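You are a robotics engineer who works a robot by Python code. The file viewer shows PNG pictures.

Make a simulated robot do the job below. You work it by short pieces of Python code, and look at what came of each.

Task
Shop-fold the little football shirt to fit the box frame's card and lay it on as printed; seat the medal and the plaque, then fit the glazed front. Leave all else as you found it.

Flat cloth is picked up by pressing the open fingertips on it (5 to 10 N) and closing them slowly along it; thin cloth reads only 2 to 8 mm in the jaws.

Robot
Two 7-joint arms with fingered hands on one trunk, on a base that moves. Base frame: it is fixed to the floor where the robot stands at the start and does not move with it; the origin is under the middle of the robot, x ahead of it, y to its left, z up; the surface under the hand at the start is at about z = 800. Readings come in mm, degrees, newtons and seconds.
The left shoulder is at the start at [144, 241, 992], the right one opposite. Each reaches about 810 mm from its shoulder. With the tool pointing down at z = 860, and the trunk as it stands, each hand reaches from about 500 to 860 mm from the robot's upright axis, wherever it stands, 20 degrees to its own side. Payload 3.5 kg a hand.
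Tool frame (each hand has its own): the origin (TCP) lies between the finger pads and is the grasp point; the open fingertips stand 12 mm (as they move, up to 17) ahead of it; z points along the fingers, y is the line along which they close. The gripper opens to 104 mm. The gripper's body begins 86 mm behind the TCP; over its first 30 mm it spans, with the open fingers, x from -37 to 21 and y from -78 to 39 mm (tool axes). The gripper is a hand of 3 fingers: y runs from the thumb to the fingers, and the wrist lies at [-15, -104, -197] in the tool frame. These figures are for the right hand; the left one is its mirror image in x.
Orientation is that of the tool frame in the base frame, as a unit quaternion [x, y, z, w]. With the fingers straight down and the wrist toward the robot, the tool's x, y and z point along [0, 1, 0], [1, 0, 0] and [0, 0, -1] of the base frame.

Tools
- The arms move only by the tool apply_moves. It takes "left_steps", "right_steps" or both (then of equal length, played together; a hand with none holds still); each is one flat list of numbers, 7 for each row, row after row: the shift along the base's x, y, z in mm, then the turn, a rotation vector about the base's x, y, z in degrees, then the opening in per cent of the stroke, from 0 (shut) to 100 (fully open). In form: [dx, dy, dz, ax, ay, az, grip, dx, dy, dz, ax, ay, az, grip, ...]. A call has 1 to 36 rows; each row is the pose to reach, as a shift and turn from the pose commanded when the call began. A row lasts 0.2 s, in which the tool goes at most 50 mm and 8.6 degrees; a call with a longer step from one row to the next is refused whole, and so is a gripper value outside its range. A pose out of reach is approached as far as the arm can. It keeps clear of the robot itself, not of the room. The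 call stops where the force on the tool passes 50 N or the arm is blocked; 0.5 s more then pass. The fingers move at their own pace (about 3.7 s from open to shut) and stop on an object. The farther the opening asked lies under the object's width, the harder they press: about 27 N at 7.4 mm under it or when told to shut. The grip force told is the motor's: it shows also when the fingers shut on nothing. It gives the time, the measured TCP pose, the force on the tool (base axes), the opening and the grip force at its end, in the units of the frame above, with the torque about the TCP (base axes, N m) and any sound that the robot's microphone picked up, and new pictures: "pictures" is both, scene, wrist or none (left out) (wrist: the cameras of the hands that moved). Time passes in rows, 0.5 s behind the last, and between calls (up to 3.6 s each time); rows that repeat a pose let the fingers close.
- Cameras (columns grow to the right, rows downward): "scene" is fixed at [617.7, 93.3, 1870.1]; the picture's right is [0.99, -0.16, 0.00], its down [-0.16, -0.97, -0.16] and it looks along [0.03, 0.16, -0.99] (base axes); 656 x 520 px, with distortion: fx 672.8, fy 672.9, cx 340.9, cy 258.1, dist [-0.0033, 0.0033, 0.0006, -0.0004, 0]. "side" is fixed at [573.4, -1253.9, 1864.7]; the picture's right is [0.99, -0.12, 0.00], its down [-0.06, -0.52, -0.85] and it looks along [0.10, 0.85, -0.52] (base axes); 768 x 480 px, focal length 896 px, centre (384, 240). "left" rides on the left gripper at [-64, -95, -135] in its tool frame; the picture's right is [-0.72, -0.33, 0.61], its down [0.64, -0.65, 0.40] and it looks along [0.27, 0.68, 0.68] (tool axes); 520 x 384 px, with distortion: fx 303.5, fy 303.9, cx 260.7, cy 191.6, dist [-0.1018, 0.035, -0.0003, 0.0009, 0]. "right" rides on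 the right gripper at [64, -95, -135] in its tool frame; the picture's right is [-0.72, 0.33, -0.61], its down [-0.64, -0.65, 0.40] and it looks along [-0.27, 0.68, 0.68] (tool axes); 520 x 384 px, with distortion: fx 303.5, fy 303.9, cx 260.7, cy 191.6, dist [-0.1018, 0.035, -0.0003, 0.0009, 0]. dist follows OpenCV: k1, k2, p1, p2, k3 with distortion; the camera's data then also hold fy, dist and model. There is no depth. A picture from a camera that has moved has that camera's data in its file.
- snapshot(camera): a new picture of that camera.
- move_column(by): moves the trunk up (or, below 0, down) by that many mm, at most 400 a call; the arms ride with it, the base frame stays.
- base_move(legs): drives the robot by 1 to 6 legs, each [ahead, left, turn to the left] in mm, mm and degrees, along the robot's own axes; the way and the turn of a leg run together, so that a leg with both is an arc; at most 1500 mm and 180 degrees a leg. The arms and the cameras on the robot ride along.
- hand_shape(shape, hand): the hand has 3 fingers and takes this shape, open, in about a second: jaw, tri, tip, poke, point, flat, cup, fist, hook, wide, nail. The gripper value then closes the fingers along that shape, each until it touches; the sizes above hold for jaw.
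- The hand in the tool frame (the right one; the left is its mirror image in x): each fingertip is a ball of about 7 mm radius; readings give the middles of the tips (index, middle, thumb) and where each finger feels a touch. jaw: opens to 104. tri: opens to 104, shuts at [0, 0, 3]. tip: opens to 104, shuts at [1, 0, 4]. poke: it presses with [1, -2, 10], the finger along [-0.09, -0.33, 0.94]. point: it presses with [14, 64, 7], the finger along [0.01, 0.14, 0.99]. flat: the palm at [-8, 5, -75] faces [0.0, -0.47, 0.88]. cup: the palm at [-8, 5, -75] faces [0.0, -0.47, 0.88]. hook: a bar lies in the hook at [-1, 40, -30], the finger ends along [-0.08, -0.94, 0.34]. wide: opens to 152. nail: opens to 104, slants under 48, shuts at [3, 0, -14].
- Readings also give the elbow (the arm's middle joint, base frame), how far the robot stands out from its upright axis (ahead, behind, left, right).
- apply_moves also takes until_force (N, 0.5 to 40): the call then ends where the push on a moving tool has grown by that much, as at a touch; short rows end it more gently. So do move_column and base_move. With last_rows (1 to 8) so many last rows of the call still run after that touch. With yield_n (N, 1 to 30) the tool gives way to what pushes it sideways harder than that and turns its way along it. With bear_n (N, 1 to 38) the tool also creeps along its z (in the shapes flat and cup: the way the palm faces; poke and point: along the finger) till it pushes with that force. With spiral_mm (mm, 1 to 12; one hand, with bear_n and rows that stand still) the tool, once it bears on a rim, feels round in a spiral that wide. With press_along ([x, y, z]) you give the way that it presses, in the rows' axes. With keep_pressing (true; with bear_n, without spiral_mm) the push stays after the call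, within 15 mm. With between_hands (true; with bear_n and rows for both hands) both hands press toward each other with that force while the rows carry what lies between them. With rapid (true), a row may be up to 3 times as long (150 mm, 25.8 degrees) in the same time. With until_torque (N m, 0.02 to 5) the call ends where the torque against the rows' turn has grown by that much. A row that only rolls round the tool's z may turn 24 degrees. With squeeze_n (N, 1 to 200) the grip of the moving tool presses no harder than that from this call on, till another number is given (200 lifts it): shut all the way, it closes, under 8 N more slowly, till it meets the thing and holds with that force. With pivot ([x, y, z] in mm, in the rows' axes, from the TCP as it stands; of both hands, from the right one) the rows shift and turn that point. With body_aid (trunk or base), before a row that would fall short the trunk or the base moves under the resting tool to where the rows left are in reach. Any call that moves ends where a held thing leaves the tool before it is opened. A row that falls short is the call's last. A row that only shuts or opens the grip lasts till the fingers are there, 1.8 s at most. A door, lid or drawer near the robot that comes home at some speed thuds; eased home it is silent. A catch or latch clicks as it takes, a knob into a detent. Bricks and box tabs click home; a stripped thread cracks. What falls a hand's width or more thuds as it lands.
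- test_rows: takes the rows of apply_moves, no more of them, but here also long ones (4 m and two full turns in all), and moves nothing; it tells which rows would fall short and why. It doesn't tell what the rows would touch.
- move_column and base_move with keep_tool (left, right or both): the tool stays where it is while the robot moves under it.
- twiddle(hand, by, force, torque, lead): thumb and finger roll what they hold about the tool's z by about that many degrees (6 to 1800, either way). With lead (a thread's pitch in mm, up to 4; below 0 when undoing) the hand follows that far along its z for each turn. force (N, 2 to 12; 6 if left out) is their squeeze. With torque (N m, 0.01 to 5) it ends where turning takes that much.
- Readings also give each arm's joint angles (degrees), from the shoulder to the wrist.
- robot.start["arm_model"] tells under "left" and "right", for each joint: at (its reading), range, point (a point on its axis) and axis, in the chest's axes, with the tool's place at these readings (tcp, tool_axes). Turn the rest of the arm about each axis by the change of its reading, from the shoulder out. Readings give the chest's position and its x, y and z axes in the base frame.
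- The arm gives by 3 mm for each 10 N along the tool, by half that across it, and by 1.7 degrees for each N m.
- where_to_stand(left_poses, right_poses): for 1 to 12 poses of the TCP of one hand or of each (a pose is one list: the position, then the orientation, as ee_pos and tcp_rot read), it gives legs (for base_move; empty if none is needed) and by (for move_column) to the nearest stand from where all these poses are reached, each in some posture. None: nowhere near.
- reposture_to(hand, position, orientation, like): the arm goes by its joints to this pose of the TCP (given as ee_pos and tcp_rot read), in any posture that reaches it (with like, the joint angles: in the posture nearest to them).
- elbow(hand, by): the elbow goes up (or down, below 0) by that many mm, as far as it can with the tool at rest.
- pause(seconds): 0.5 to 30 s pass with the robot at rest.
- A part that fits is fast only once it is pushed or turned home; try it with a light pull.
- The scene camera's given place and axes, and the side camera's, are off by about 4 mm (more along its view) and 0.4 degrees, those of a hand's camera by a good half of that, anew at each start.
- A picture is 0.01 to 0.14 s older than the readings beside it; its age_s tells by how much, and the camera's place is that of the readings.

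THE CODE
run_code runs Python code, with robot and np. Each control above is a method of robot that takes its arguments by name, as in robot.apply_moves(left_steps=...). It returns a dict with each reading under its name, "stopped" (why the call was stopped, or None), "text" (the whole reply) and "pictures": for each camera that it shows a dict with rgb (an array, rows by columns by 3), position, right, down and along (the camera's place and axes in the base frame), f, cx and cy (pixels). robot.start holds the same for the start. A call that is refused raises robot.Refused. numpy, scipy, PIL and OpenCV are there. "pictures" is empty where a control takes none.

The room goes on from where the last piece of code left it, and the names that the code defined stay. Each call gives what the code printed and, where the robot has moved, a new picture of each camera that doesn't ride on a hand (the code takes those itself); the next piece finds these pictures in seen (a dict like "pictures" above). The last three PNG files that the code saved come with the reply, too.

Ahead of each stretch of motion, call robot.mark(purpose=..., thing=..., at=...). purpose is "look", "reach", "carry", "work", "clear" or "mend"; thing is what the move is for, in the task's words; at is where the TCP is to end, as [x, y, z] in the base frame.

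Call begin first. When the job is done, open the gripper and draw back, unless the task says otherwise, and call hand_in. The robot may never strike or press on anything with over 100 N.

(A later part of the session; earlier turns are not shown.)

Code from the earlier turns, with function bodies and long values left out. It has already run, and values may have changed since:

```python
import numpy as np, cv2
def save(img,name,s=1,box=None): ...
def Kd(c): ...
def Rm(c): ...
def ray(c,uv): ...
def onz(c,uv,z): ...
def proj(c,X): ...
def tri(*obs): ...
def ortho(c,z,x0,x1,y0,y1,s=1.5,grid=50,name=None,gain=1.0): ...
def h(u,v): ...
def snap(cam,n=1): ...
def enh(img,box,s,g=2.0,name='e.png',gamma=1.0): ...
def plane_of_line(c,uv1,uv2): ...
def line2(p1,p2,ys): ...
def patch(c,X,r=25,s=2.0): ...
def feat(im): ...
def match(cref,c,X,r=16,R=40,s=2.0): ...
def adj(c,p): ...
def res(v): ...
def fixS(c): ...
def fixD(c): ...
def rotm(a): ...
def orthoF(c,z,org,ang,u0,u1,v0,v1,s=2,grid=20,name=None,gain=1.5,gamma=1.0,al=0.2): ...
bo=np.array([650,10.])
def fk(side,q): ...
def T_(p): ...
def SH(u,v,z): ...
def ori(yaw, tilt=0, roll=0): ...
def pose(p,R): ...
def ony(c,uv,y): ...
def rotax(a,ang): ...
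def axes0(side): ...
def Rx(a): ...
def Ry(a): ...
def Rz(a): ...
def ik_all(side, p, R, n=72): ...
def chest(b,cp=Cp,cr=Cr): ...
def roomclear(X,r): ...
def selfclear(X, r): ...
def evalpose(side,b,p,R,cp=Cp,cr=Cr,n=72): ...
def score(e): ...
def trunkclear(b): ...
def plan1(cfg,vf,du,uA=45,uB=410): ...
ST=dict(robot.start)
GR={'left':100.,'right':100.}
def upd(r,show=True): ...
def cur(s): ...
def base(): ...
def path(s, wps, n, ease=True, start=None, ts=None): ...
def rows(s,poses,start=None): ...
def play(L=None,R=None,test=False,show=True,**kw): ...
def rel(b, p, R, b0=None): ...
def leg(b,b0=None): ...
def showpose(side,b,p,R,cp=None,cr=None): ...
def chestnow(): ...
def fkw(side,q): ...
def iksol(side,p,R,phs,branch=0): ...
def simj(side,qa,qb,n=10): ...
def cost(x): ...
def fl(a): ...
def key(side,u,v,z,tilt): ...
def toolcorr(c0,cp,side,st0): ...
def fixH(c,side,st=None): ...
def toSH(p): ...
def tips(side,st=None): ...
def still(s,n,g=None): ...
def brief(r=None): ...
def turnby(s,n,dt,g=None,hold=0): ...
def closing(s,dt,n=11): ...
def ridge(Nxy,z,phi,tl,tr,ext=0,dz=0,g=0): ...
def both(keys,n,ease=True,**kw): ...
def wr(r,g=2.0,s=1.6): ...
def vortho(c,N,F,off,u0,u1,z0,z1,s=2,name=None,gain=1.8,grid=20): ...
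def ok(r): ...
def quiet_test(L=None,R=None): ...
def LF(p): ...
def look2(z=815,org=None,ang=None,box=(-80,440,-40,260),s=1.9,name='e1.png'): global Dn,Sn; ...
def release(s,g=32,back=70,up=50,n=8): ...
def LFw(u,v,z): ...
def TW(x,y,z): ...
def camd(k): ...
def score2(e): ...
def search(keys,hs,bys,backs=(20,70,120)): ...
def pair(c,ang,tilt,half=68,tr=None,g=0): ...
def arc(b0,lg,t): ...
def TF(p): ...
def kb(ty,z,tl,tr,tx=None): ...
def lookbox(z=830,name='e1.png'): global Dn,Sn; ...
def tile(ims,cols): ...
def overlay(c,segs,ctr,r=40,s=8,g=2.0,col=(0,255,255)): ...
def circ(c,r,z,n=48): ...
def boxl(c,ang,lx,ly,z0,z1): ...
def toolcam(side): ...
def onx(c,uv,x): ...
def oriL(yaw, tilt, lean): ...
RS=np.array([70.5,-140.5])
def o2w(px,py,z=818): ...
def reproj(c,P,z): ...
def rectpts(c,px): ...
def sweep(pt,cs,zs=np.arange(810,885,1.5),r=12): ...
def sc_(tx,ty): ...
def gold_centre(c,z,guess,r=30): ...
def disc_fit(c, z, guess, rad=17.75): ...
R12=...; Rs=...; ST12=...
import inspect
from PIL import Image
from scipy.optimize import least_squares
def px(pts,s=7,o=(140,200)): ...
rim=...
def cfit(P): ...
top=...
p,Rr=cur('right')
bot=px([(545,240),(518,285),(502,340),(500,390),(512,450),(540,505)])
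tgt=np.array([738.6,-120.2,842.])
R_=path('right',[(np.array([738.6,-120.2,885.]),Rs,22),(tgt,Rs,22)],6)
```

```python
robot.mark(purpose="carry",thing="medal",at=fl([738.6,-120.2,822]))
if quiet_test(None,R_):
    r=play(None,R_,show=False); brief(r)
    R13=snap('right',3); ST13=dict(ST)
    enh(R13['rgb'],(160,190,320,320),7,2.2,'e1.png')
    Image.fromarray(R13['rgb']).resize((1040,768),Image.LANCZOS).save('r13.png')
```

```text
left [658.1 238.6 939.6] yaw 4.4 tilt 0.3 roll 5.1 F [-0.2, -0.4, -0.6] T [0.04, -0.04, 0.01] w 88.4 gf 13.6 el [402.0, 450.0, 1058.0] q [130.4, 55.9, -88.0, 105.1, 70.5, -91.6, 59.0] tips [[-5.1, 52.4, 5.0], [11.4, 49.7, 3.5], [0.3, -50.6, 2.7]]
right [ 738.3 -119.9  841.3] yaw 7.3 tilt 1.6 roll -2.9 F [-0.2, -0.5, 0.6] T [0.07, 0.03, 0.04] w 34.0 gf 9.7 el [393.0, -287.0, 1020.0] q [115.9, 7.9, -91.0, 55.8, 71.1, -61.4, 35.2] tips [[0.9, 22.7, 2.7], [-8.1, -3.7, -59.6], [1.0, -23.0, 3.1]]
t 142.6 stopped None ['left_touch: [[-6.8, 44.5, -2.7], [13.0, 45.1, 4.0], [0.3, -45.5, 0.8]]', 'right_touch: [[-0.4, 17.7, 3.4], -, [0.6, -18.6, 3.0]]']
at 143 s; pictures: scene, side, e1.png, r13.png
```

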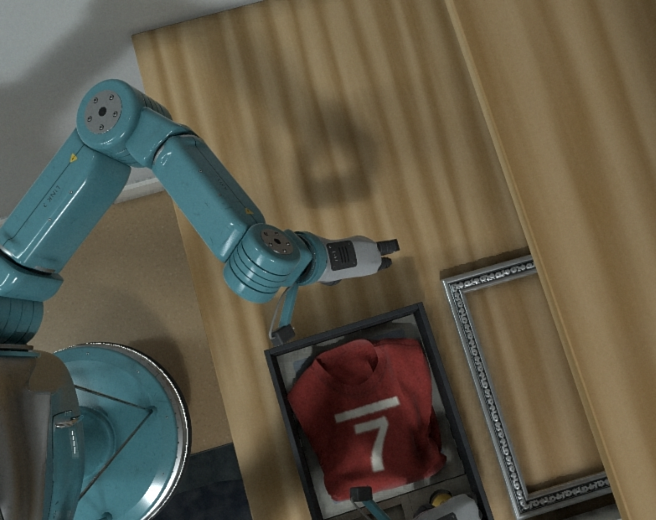

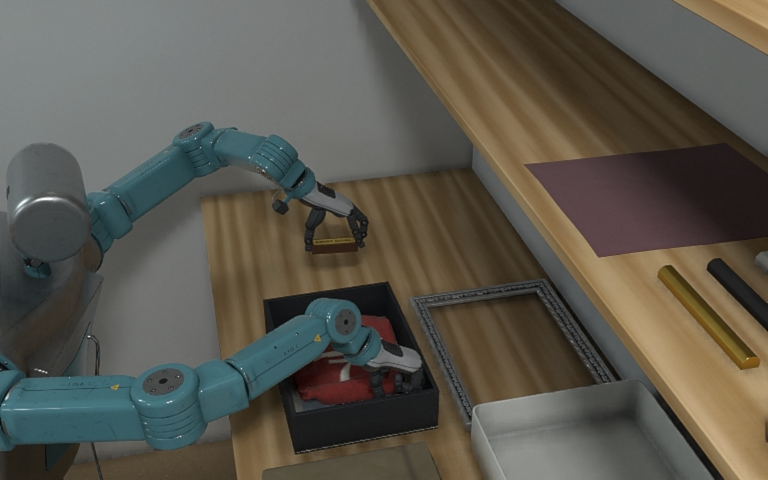

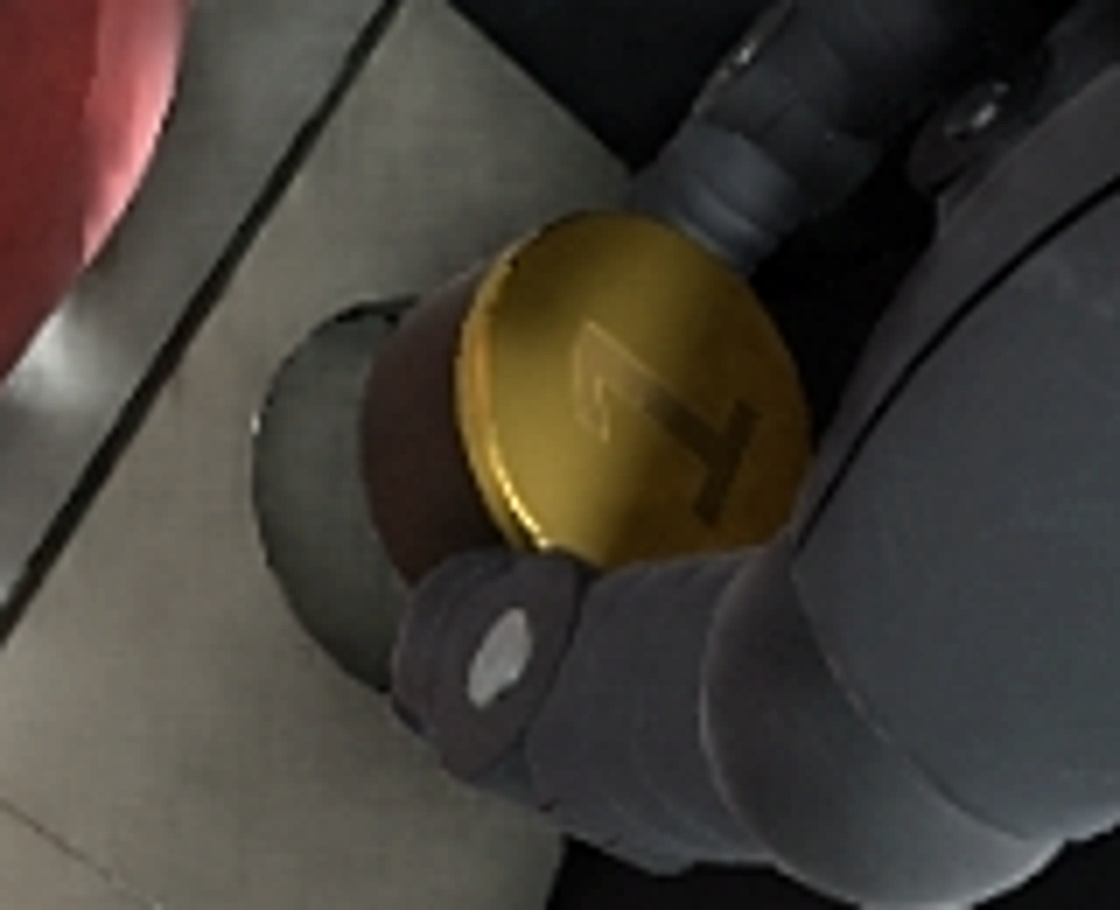

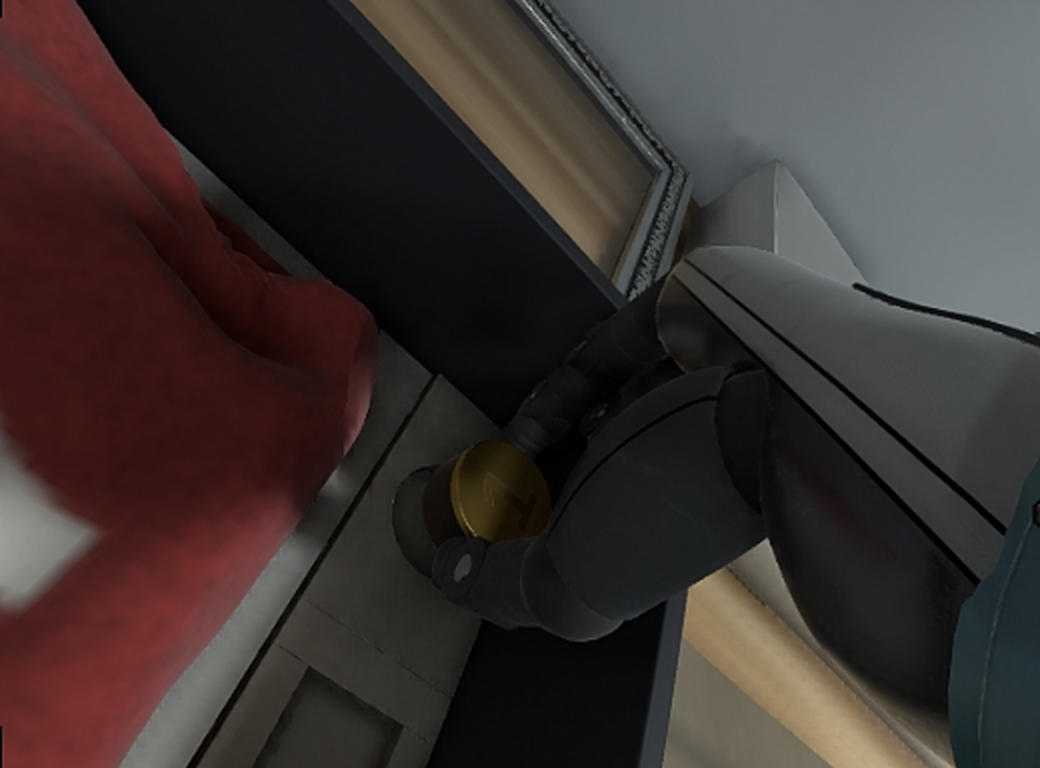

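```python
rim2=px([(415,294),(370,300),(325,318),(285,355),(260,405),(251,460),(257,525),(280,595),(320,650),(375,690)],7,(160,190))
p,Rr=cur('right')
for z in [806,809,812,815,818]:
    P=np.array([onz(R13,u,z) for u in rim2]).reshape(-1,3); c,r,e=cfit(P)
    P1=np.array([onz(R12,u,z) for u in rim]).reshape(-1,3); c1,r1,e1=cfit(P1)
    s=least_squares(lambda q:np.linalg.norm(P[:,:2]-q,axis=1)-r1,c).x
    print(z,c.round(1),round(r,2),round(e,2),'fixed r',s.round(1),'R12',c1.round(1),round(r1,1))
print('medal bottom centre in cam terms',p[:2]+[2.4,0.2])
```

```text
806 [ 744.4 -120.7] 19.92 0.11 fixed r [ 744. -120.] R12 [ 744.1 -120.5] 19.3
809 [ 742.4 -119.6] 19.55 0.11 fixed r [ 742. -119.] R12 [ 742.5 -119.6] 19.0
812 [ 740.3 -118.5] 19.19 0.11 fixed r [ 740.1 -118.1] R12 [ 741.  -118.8] 18.8
815 [ 738.3 -117.4] 18.82 0.1 fixed r [ 738.1 -117.1] R12 [ 739.5 -118. ] 18.5
818 [ 736.2 -116.3] 18.46 0.1 fixed r [ 736.1 -116.1] R12 [ 738.  -117.1] 18.3
medal bottom centre in cam terms [ 740.7 -119.7]
at 143 s; pictures: none, as the robot has not moved
```

```python
R_=path('right',[(np.array([739.4,-119.5,833.]),Rs,22),(np.array([739.4,-119.5,816.]),Rs,22)],9,ease=False)
r=play(None,R_,show=False,until_force=4); brief(r); print(r['text'].split('\n')[-6:])
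R14=snap('right',3); ST14=dict(ST)
enh(R14['rgb'],(160,190,320,320),7,2.6,'e1.png')
```

```text
left [658.  238.6 939.5] yaw 4.4 tilt 0.3 roll 5.1 F [-0.3, 0.0, -0.4] T [0.0, -0.04, -0.01] w 88.4 gf 13.8 el [402.0, 450.0, 1058.0] q [130.4, 55.9, -88.0, 105.1, 70.5, -91.6, 59.0] tips [[-5.1, 52.4, 5.0], [11.4, 49.7, 3.5], [0.3, -50.6, 2.7]]
right [ 739.  -119.   823.3] yaw 7.3 tilt 1.5 roll -2.8 F [0.4, -0.5, 0.7] T [0.08, 0.09, 0.04] w 34.3 gf 9.8 el [394.0, -287.0, 1010.1] q [114.0, 7.8, -91.2, 55.8, 69.4, -60.2, 35.9] tips [[0.9, 22.7, 2.7], [-8.1, -3.7, -59.6], [0.6, -22.5, 1.8]]
t 145.0 stopped stopped in row 9 (right hand): the force on the tool changed by as much as was asked; the commanded pose now lies on the row's line, as far along as the tool got ['left_touch: [[-7.0, 44.8, -3.0], [11.6, 44.5, 3.8], [-0.4, -46.0, 0.3]]', 'right_touch: [[0.0, 17.9, 3.3], -, [0.4, -18.1, 3.4]]', "stopped in row 9 (right hand): the force on the tool changed by as much as was asked; the commanded pose now lies on the row's line, as far along as the tool got"]
['trunk travel left (down, up): [-93.0, 661.0]', 'robot x, y, heading: [-0.9, 40.1, -10.1]', 'stands out: [800.0, 240.0, 540.0, 320.0]', 'chest position: [122.2, 18.1, 998.6]', 'chest axes: [[0.9226, -0.1641, -0.349], [0.1751, 0.9846, 0.0], [0.3436, -0.0611, 0.9371]]', "stopped in row 9 (right hand): the force on the tool changed by as much as was asked; the commanded pose now lies on the row's line, as far along as the tool got"]
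at 145 s; pictures: scene, side, e1.png
```

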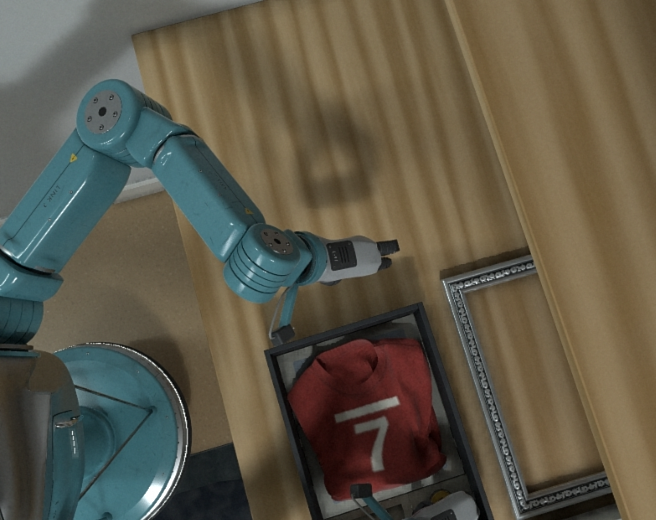

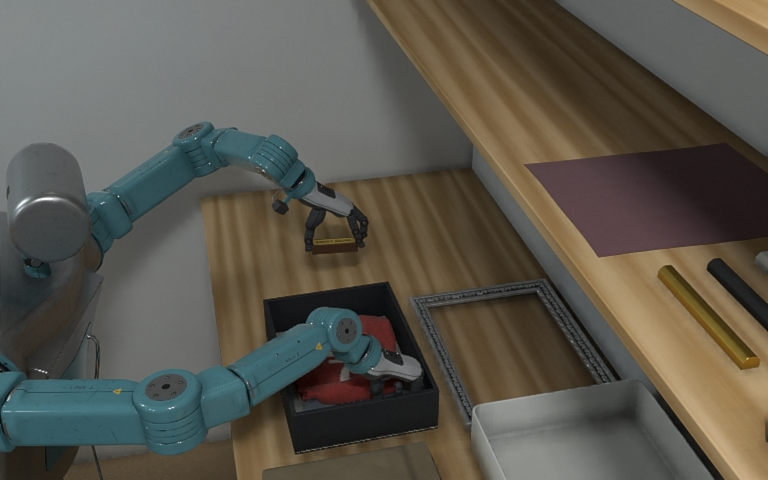

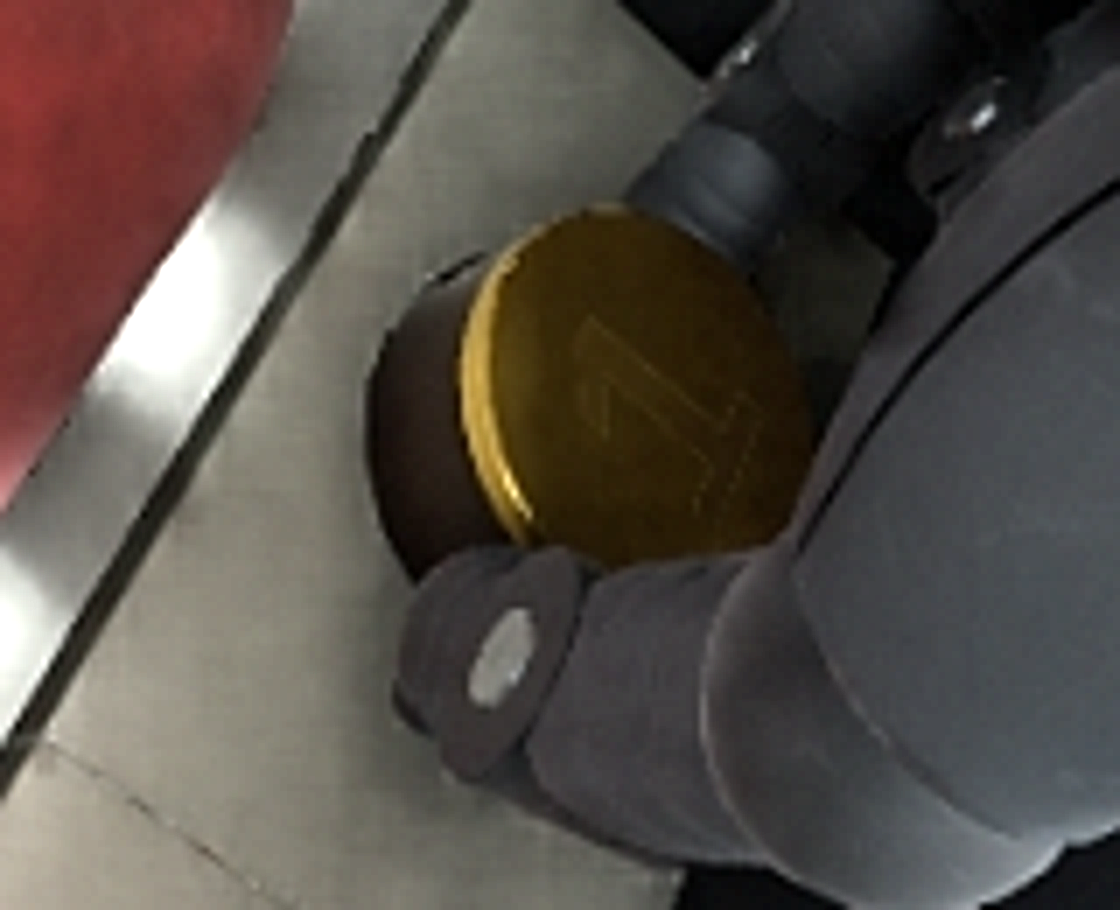

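```python
ims=[]
for c in [R12,R13,R14]:
    ims.append(orthoF(c,809,bo,7.2,-30,125,-175,-95,5,grid=10,gain=2.6,al=0.12))
Image.fromarray(np.vstack(ims)).save('o1.png')
Image.fromarray(R14['rgb']).resize((1040,768),Image.LANCZOS).save('r14.png')
```

```text
at 145 s; pictures: o1.png, r14.png
```

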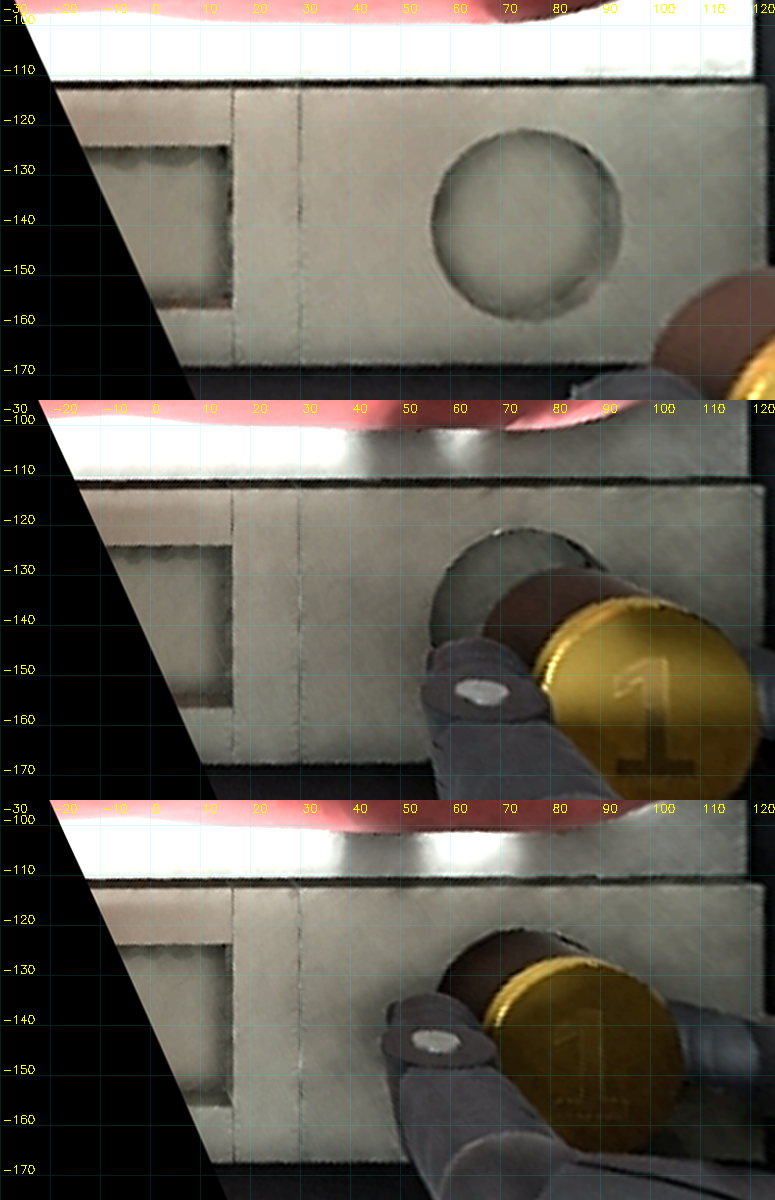

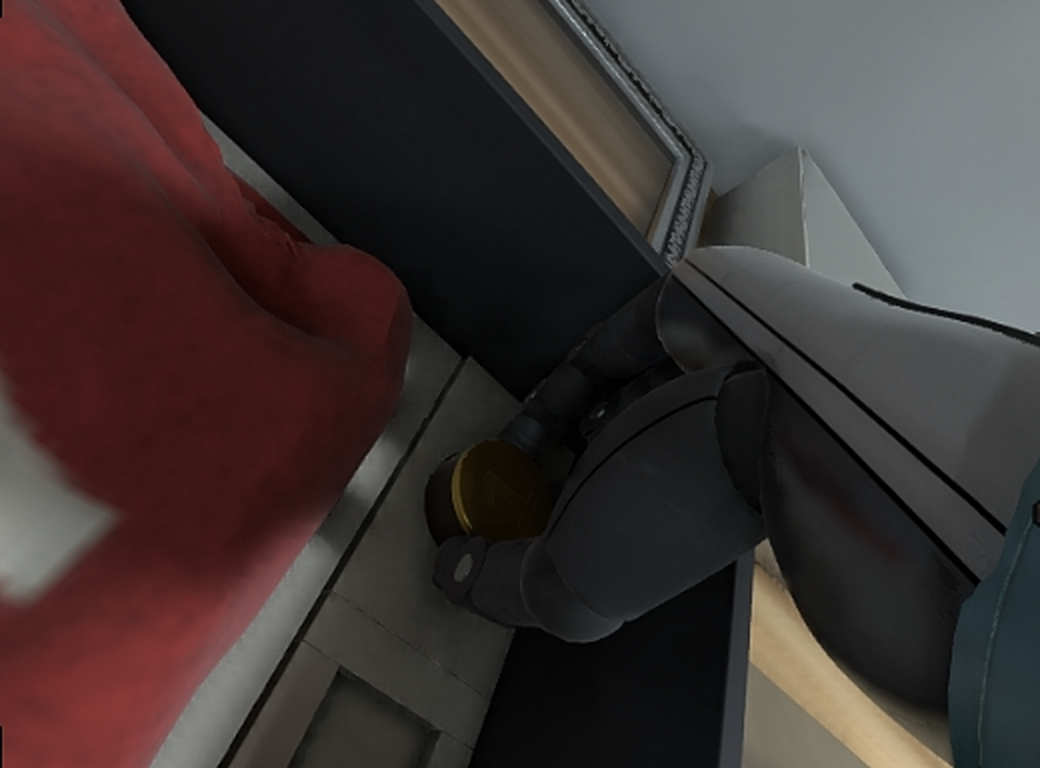

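```python
robot.mark(purpose="work",thing="medal",at=fl([740.3,-120.1,820]))
d=np.array([1.3,-1.1])
st=[]
for dz,f in [(0.6,0.6),(0.6,1),(0,1),(-1.5,1),(-3,1),(-4.5,1),(-6,1),(-7.5,1)]:
    st+= [d[0]*f,d[1]*f,dz,0,0,0,22]
r=robot.apply_moves(right_steps=[float(x) for x in st],until_force=4); upd(r,False); brief(r)
R15=snap('right',3); ST15=dict(ST)
enh(R15['rgb'],(160,190,320,320),7,2.6,'e1.png')
```

```text
left [658.  238.6 939.5] yaw 4.4 tilt 0.3 roll 5.1 F [0.2, 0.1, -0.6] T [-0.03, 0.02, -0.02] w 88.4 gf 13.9 el [402.0, 450.0, 1058.0] q [130.4, 55.9, -88.0, 105.1, 70.5, -91.6, 59.0] tips [[-5.1, 52.4, 5.0], [11.4, 49.7, 3.5], [0.3, -50.6, 2.7]]
right [ 740.4 -120.   823.3] yaw 7.4 tilt 1.6 roll -2.9 F [0.5, 0.1, 0.7] T [-0.02, 0.08, 0.01] w 34.3 gf 9.7 el [394.0, -286.0, 1009.0] q [113.8, 7.6, -91.0, 55.2, 69.5, -60.1, 35.3] tips [[0.9, 22.7, 2.7], [-8.1, -3.7, -59.6], [0.6, -22.5, 1.8]]
t 146.8 stopped stopped in row 6 (right hand): the force on the tool changed by as much as was asked; the commanded pose now lies on the row's line, as far along as the tool got ['left_touch: [[-7.0, 45.1, -3.0], [11.1, 45.1, 4.9], [0.1, -44.7, 0.7]]', 'right_touch: [[-0.2, 18.8, 3.6], -, [0.9, -18.6, 2.1]]', "stopped in row 6 (right hand): the force on the tool changed by as much as was asked; the commanded pose now lies on the row's line, as far along as the tool got"]
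at 147 s; pictures: scene, side, e1.png
```

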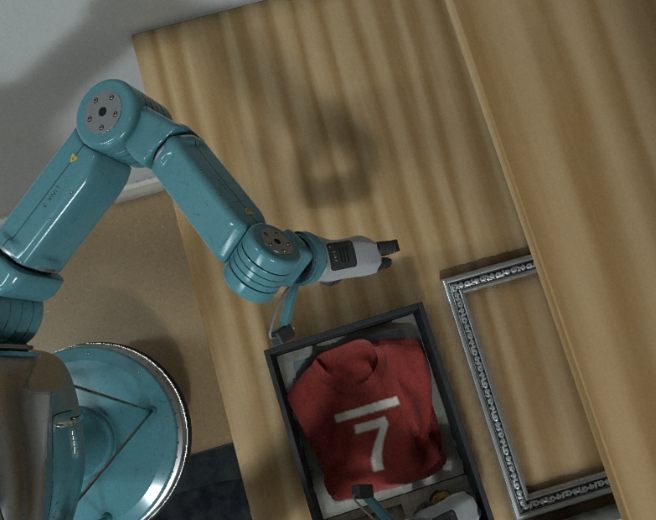

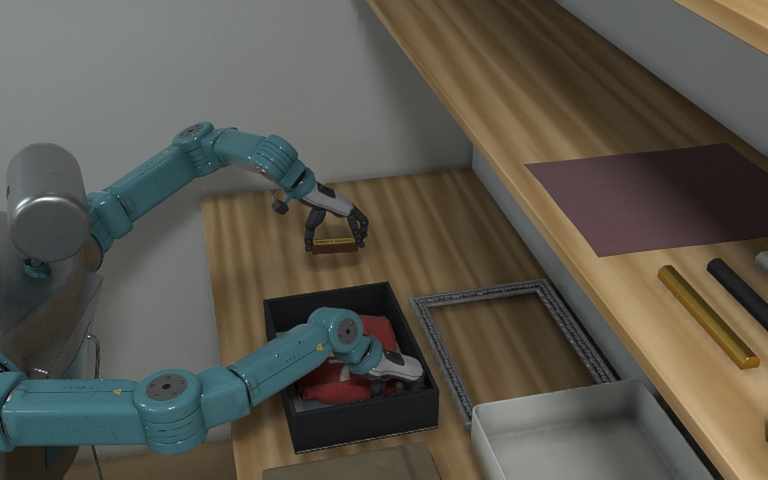

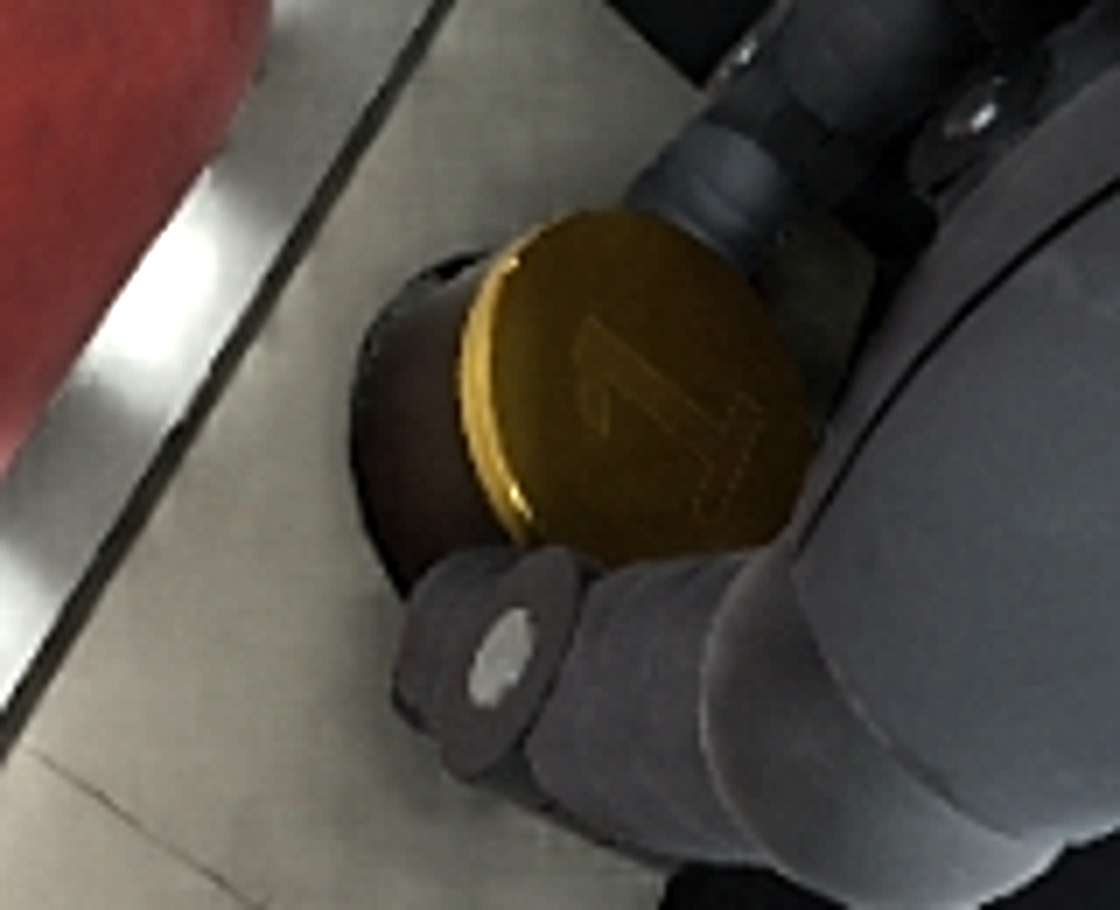

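```python
robot.mark(purpose="clear",thing="medal",at=fl([738,-118,925]))
r=robot.apply_moves(right_steps=[0,0,0,0,0,0,41.]); GR['right']=41; upd(r,False); brief(r)
R16=snap('right',3); ST16=dict(ST)
enh(R16['rgb'],(160,190,320,320),7,2.6,'e1.png')
```

```text
left [658.  238.6 939.6] yaw 4.4 tilt 0.3 roll 5.1 F [-0.1, 0.0, -0.5] T [-0.02, -0.03, -0.01] w 88.4 gf 14.2 el [402.0, 450.0, 1058.0] q [130.4, 55.9, -88.0, 105.1, 70.5, -91.6, 59.0] tips [[-5.1, 52.4, 5.0], [11.4, 49.7, 3.5], [0.3, -50.6, 2.7]]
right [ 740.5 -120.1  823.4] yaw 7.3 tilt 1.5 roll -2.8 F [0.6, 0.0, 0.8] T [-0.01, 0.07, 0.0] w 40.3 gf 0.1 el [394.0, -286.0, 1009.0] q [113.8, 7.6, -91.0, 55.2, 69.4, -60.1, 35.4] tips [[0.6, 26.3, 4.2], [-8.1, -3.7, -59.6], [-0.2, -27.6, 1.9]]
t 147.9 stopped None ['left_mean force: [-0.08, 0.01, -0.5]', 'left_touch: [[-7.0, 44.9, -3.5], [10.1, 44.3, 3.9], [0.7, -45.7, 1.4]]', 'right_mean force: [0.75, 0.19, 0.9]', 'right_touch: [-, -, [5.2, -30.1, 12.5]]']
at 148 s; pictures: scene, side, e1.png
```

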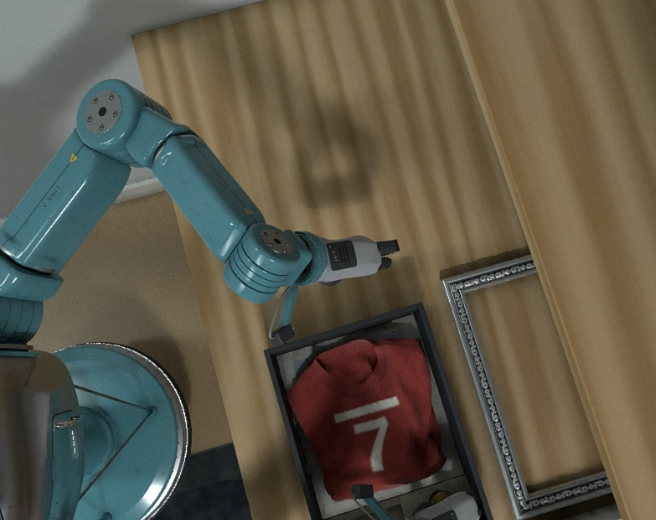

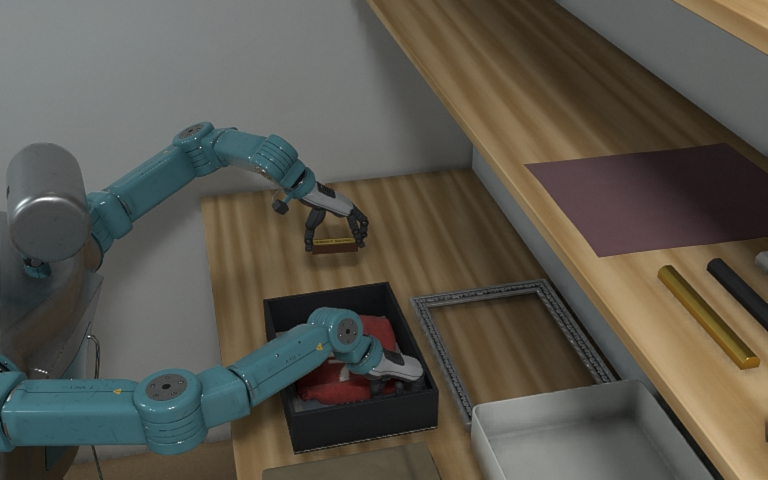

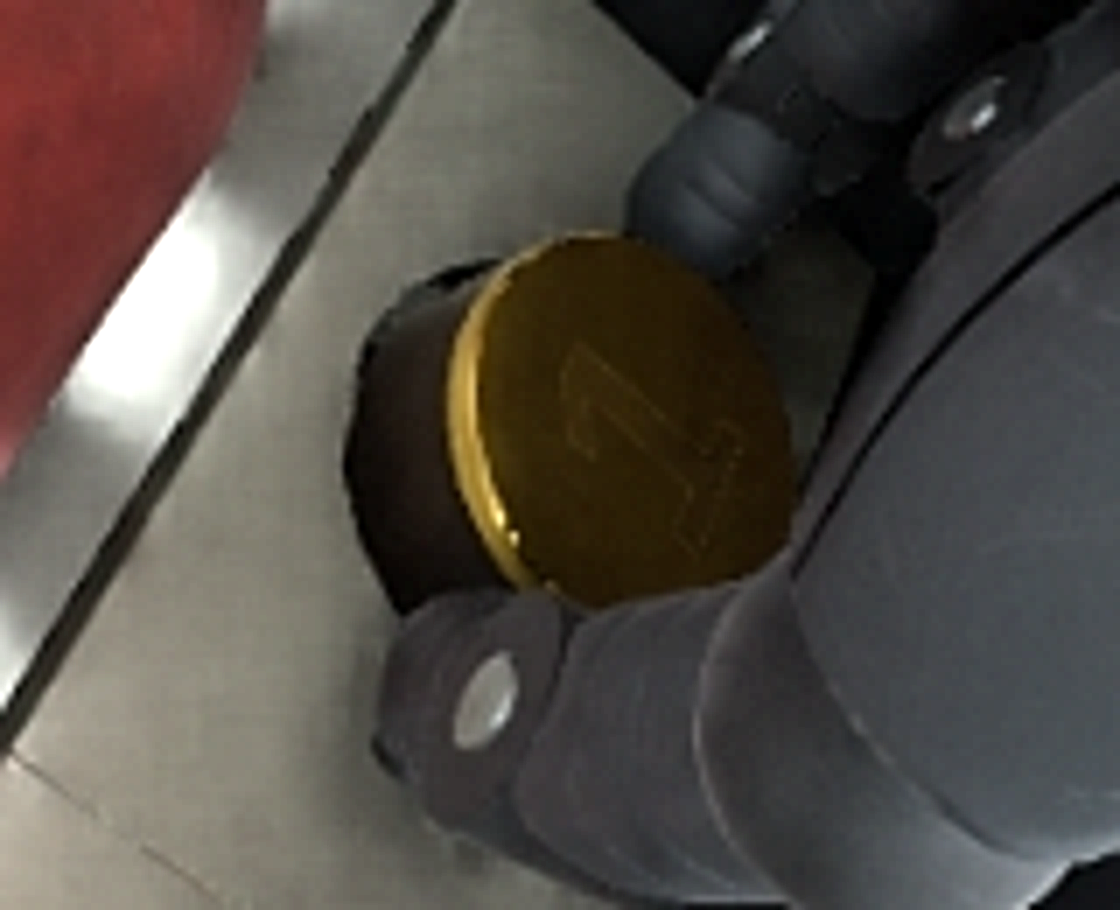

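```python
def goldmask(c,s=7,box=(160,190,320,320)):
    im=Image.fromarray(c['rgb']).crop(box); im=np.array(im.resize((im.width*s,im.height*s),Image.BICUBIC)).astype(float)
    return im
def edgepts(c,ctr,rad,angs,s=7,box=(160,190,320,320)):
    im=goldmask(c,s,box); y=(im[...,0]*0.3+im[...,1]*0.7-im[...,2])/(im.sum(2)/3+6)
    from scipy.ndimage import map_coordinates,gaussian_filter
    y=gaussian_filter(y,2); out=[]
    for a in np.radians(angs):
        rr=np.arange(rad-70,rad+60,0.5); X=ctr[0]+rr*np.cos(a); Y=ctr[1]+rr*np.sin(a)
        v=map_coordinates(y,[Y,X],order=1); hi=np.median(v[:30]); lo=np.median(v[-30:]); th=(hi+lo)/2
        i=np.where(v>th)[0][-1]; out.append((X[i],Y[i]))
    return np.array(out)
angs=np.r_[np.arange(135,361,9),9,18]
E={}
ims=[]
for nm,c,ct in [('13',R13,(635,400)),('15',R15,(635,400)),('16',R16,(620,422))]:
    e=edgepts(c,ct,185,angs); E[nm]=e
    im=np.clip(goldmask(c)*2.6,0,255).astype(np.uint8).copy()
    for x,y in e: cv2.circle(im,(int(x),int(y)),3,(0,255,255),-1)
    ims.append(im[170:650,320:850])
Image.fromarray(np.hstack(ims)).save('e2.png')
```

```text
at 148 s; pictures: e2.png
```

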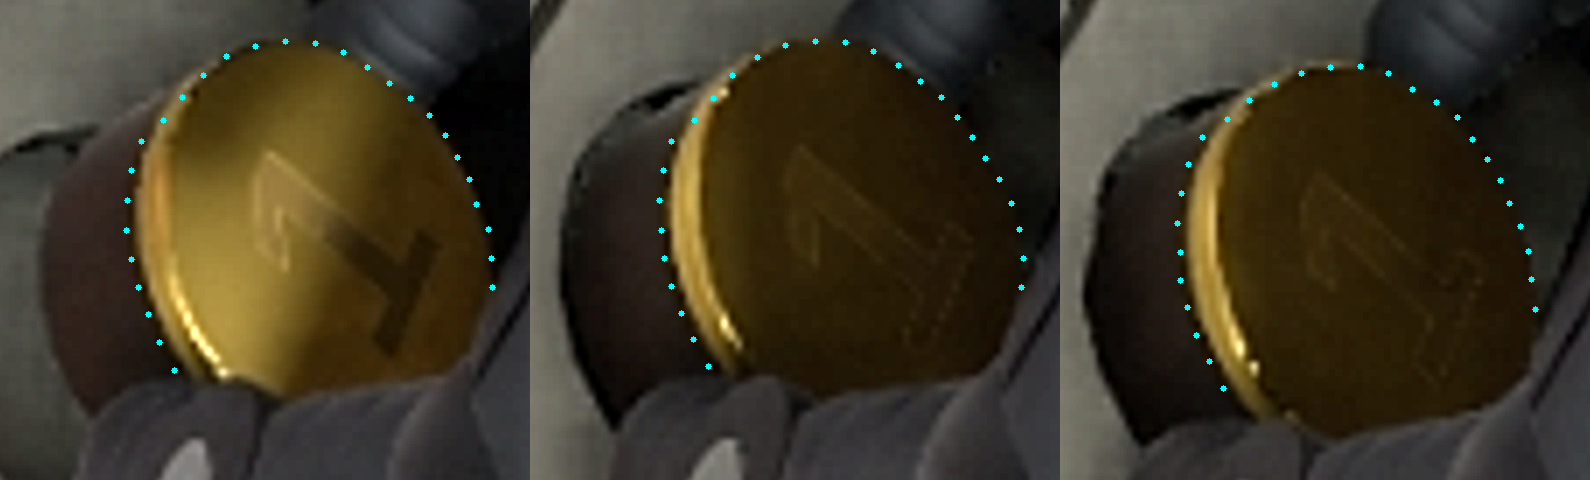

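```python
p,Rr=cur('right')
R_=path('right',[(p+[0,0,18],Rs,41),(p+[-3,2,42],Rs,41)],5)
r=play(None,R_,show=False); brief(r)
R17=snap('right',6); ST17=dict(ST)
enh(R17['rgb'],(150,200,290,320),8,2.6,'e1.png')
```

```text
left [658.1 238.5 939.5] yaw 4.4 tilt 0.3 roll 5.1 F [-0.1, 0.0, -0.5] T [-0.01, -0.01, -0.01] w 88.4 gf 13.9 el [402.0, 450.0, 1058.0] q [130.4, 55.9, -88.0, 105.1, 70.5, -91.6, 59.0] tips [[-5.1, 52.4, 5.0], [11.4, 49.7, 3.5], [0.3, -50.6, 2.7]]
right [ 737.7 -118.7  865.3] yaw 6.8 tilt 1.4 roll -3.3 F [-1.2, -0.3, -0.1] T [0.06, -0.18, 0.01] w 43.9 gf 0.1 el [393.0, -282.0, 1030.0] q [117.5, 6.8, -88.6, 54.3, 71.0, -64.8, 33.9] tips [[0.5, 28.1, 4.8], [-9.4, -4.3, -48.0], [-0.4, -28.8, 3.2]]
t 149.4 stopped None ['left_touch: [[-6.9, 44.6, -2.4], [11.1, 45.4, 4.1], [0.4, -44.6, 1.0]]']
at 149 s; pictures: scene, side, e1.png
```

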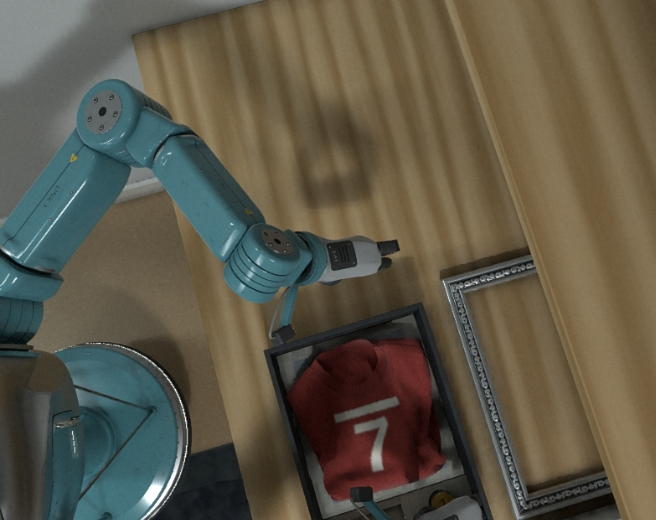

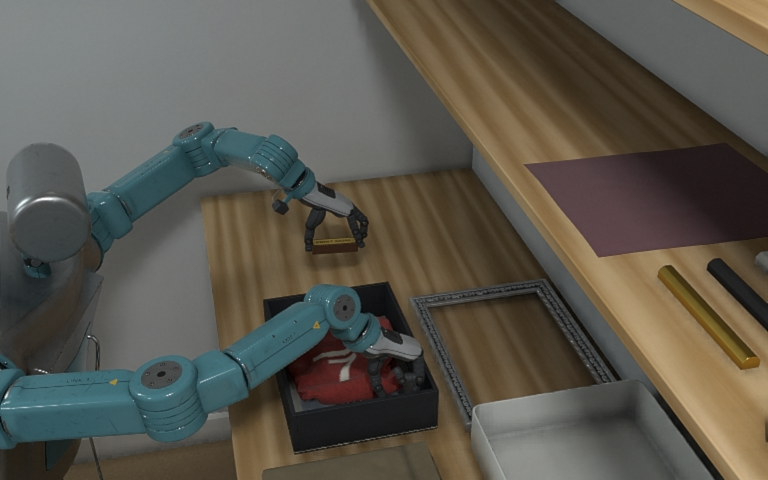

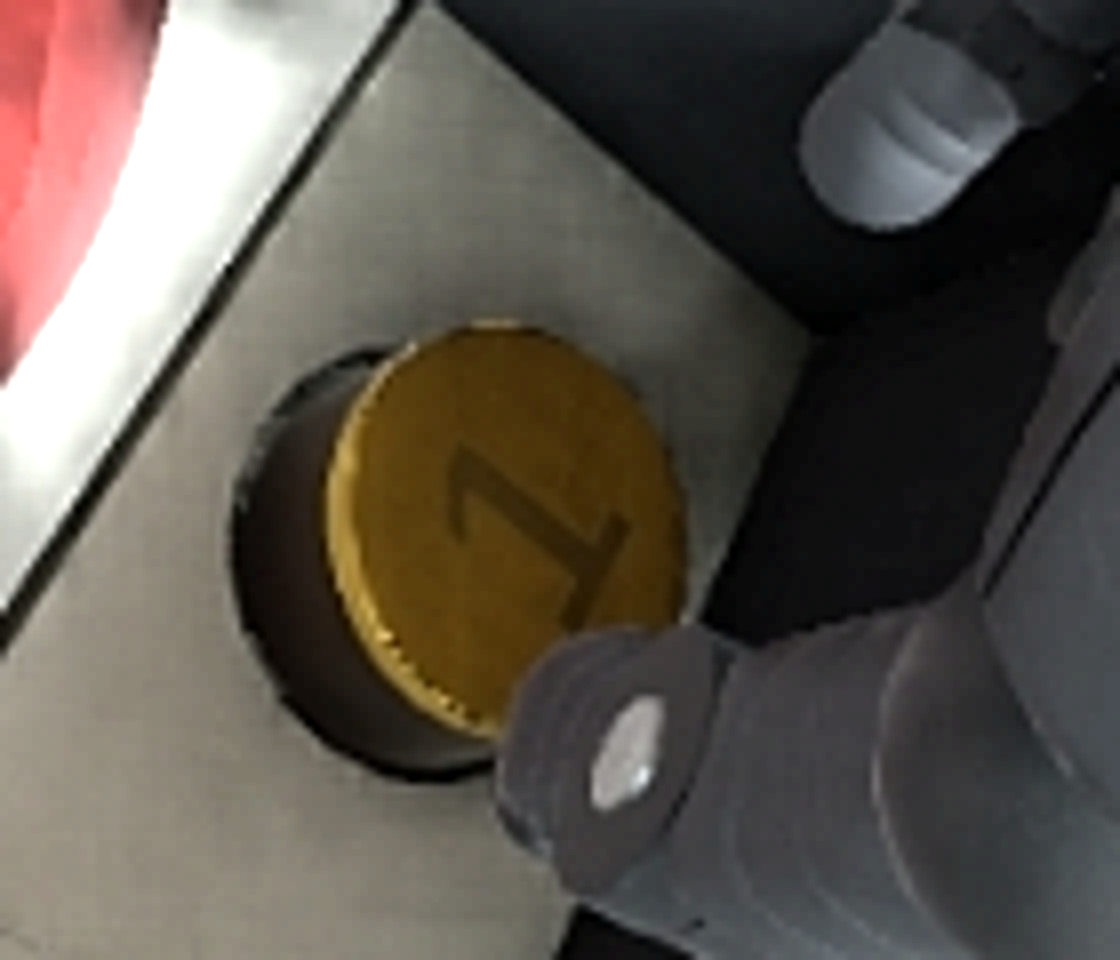

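```python
print(r['text'])
enh(R17['rgb'],(0,0,520,384),2,1.8,'r17.png')
a=orthoF(R17,809,bo,7.2,40,125,-175,-110,8,grid=10,gain=2.6,al=0.12)
b=orthoF(R17,823,bo,7.2,40,125,-175,-110,8,grid=10,gain=2.6,al=0.12)
Image.fromarray(np.hstack([a,b])).save('o1.png')
Sd=snap('side',4); enh(Sd['rgb'],(330,300,460,430),7,2.0,'e2.png')
```

```text
time_s: 149.4
left_ee_pos: [658.1, 238.5, 939.5]
left_tcp_rot: [0.679, 0.733, 0.032, -0.031]
left_force: [-0.1, 0.0, -0.5]
left_wrist_torque: [-0.01, -0.01, -0.01]
left_gripper_width: 88.4
left_grasp_force: 13.9
left_shape: jaw
left_fingertips: [[-5.1, 52.4, 5.0], [11.4, 49.7, 3.5], [0.3, -50.6, 2.7]]
left_touch: [[-6.9, 44.6, -2.4], [11.1, 45.4, 4.1], [0.4, -44.6, 1.0]]
left_joint angles: [130.4, 55.9, -88.0, 105.1, 70.5, -91.6, 59.0]
left_elbow: [402.0, 450.0, 1058.0]
right_ee_pos: [737.7, -118.7, 865.3]
right_tcp_rot: [0.664, 0.747, -0.01, 0.03]
right_force: [-1.2, -0.3, -0.1]
right_wrist_torque: [0.06, -0.18, 0.01]
right_gripper_width: 43.9
right_grasp_force: 0.1
right_shape: tip
right_fingertips: [[0.5, 28.1, 4.8], [-9.4, -4.3, -48.0], [-0.4, -28.8, 3.2]]
right_joint angles: [117.5, 6.8, -88.6, 54.3, 71.0, -64.8, 33.9]
right_elbow: [393.0, -282.0, 1030.0]
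right joints allow a turn about the tool's z of: [50.0, -40.0]
trunk travel left (down, up): [-93.0, 661.0]
robot x, y, heading: [-0.9, 40.1, -10.1]
stands out: [800.0, 240.0, 540.0, 310.0]
chest position: [122.3, 18.1, 998.7]
chest axes: [[0.9226, -0.1641, -0.349], [0.1751, 0.9845, 0.0], [0.3436, -0.0611, 0.9371]]
at 149 s; pictures: r17.png, o1.png, e2.png
```

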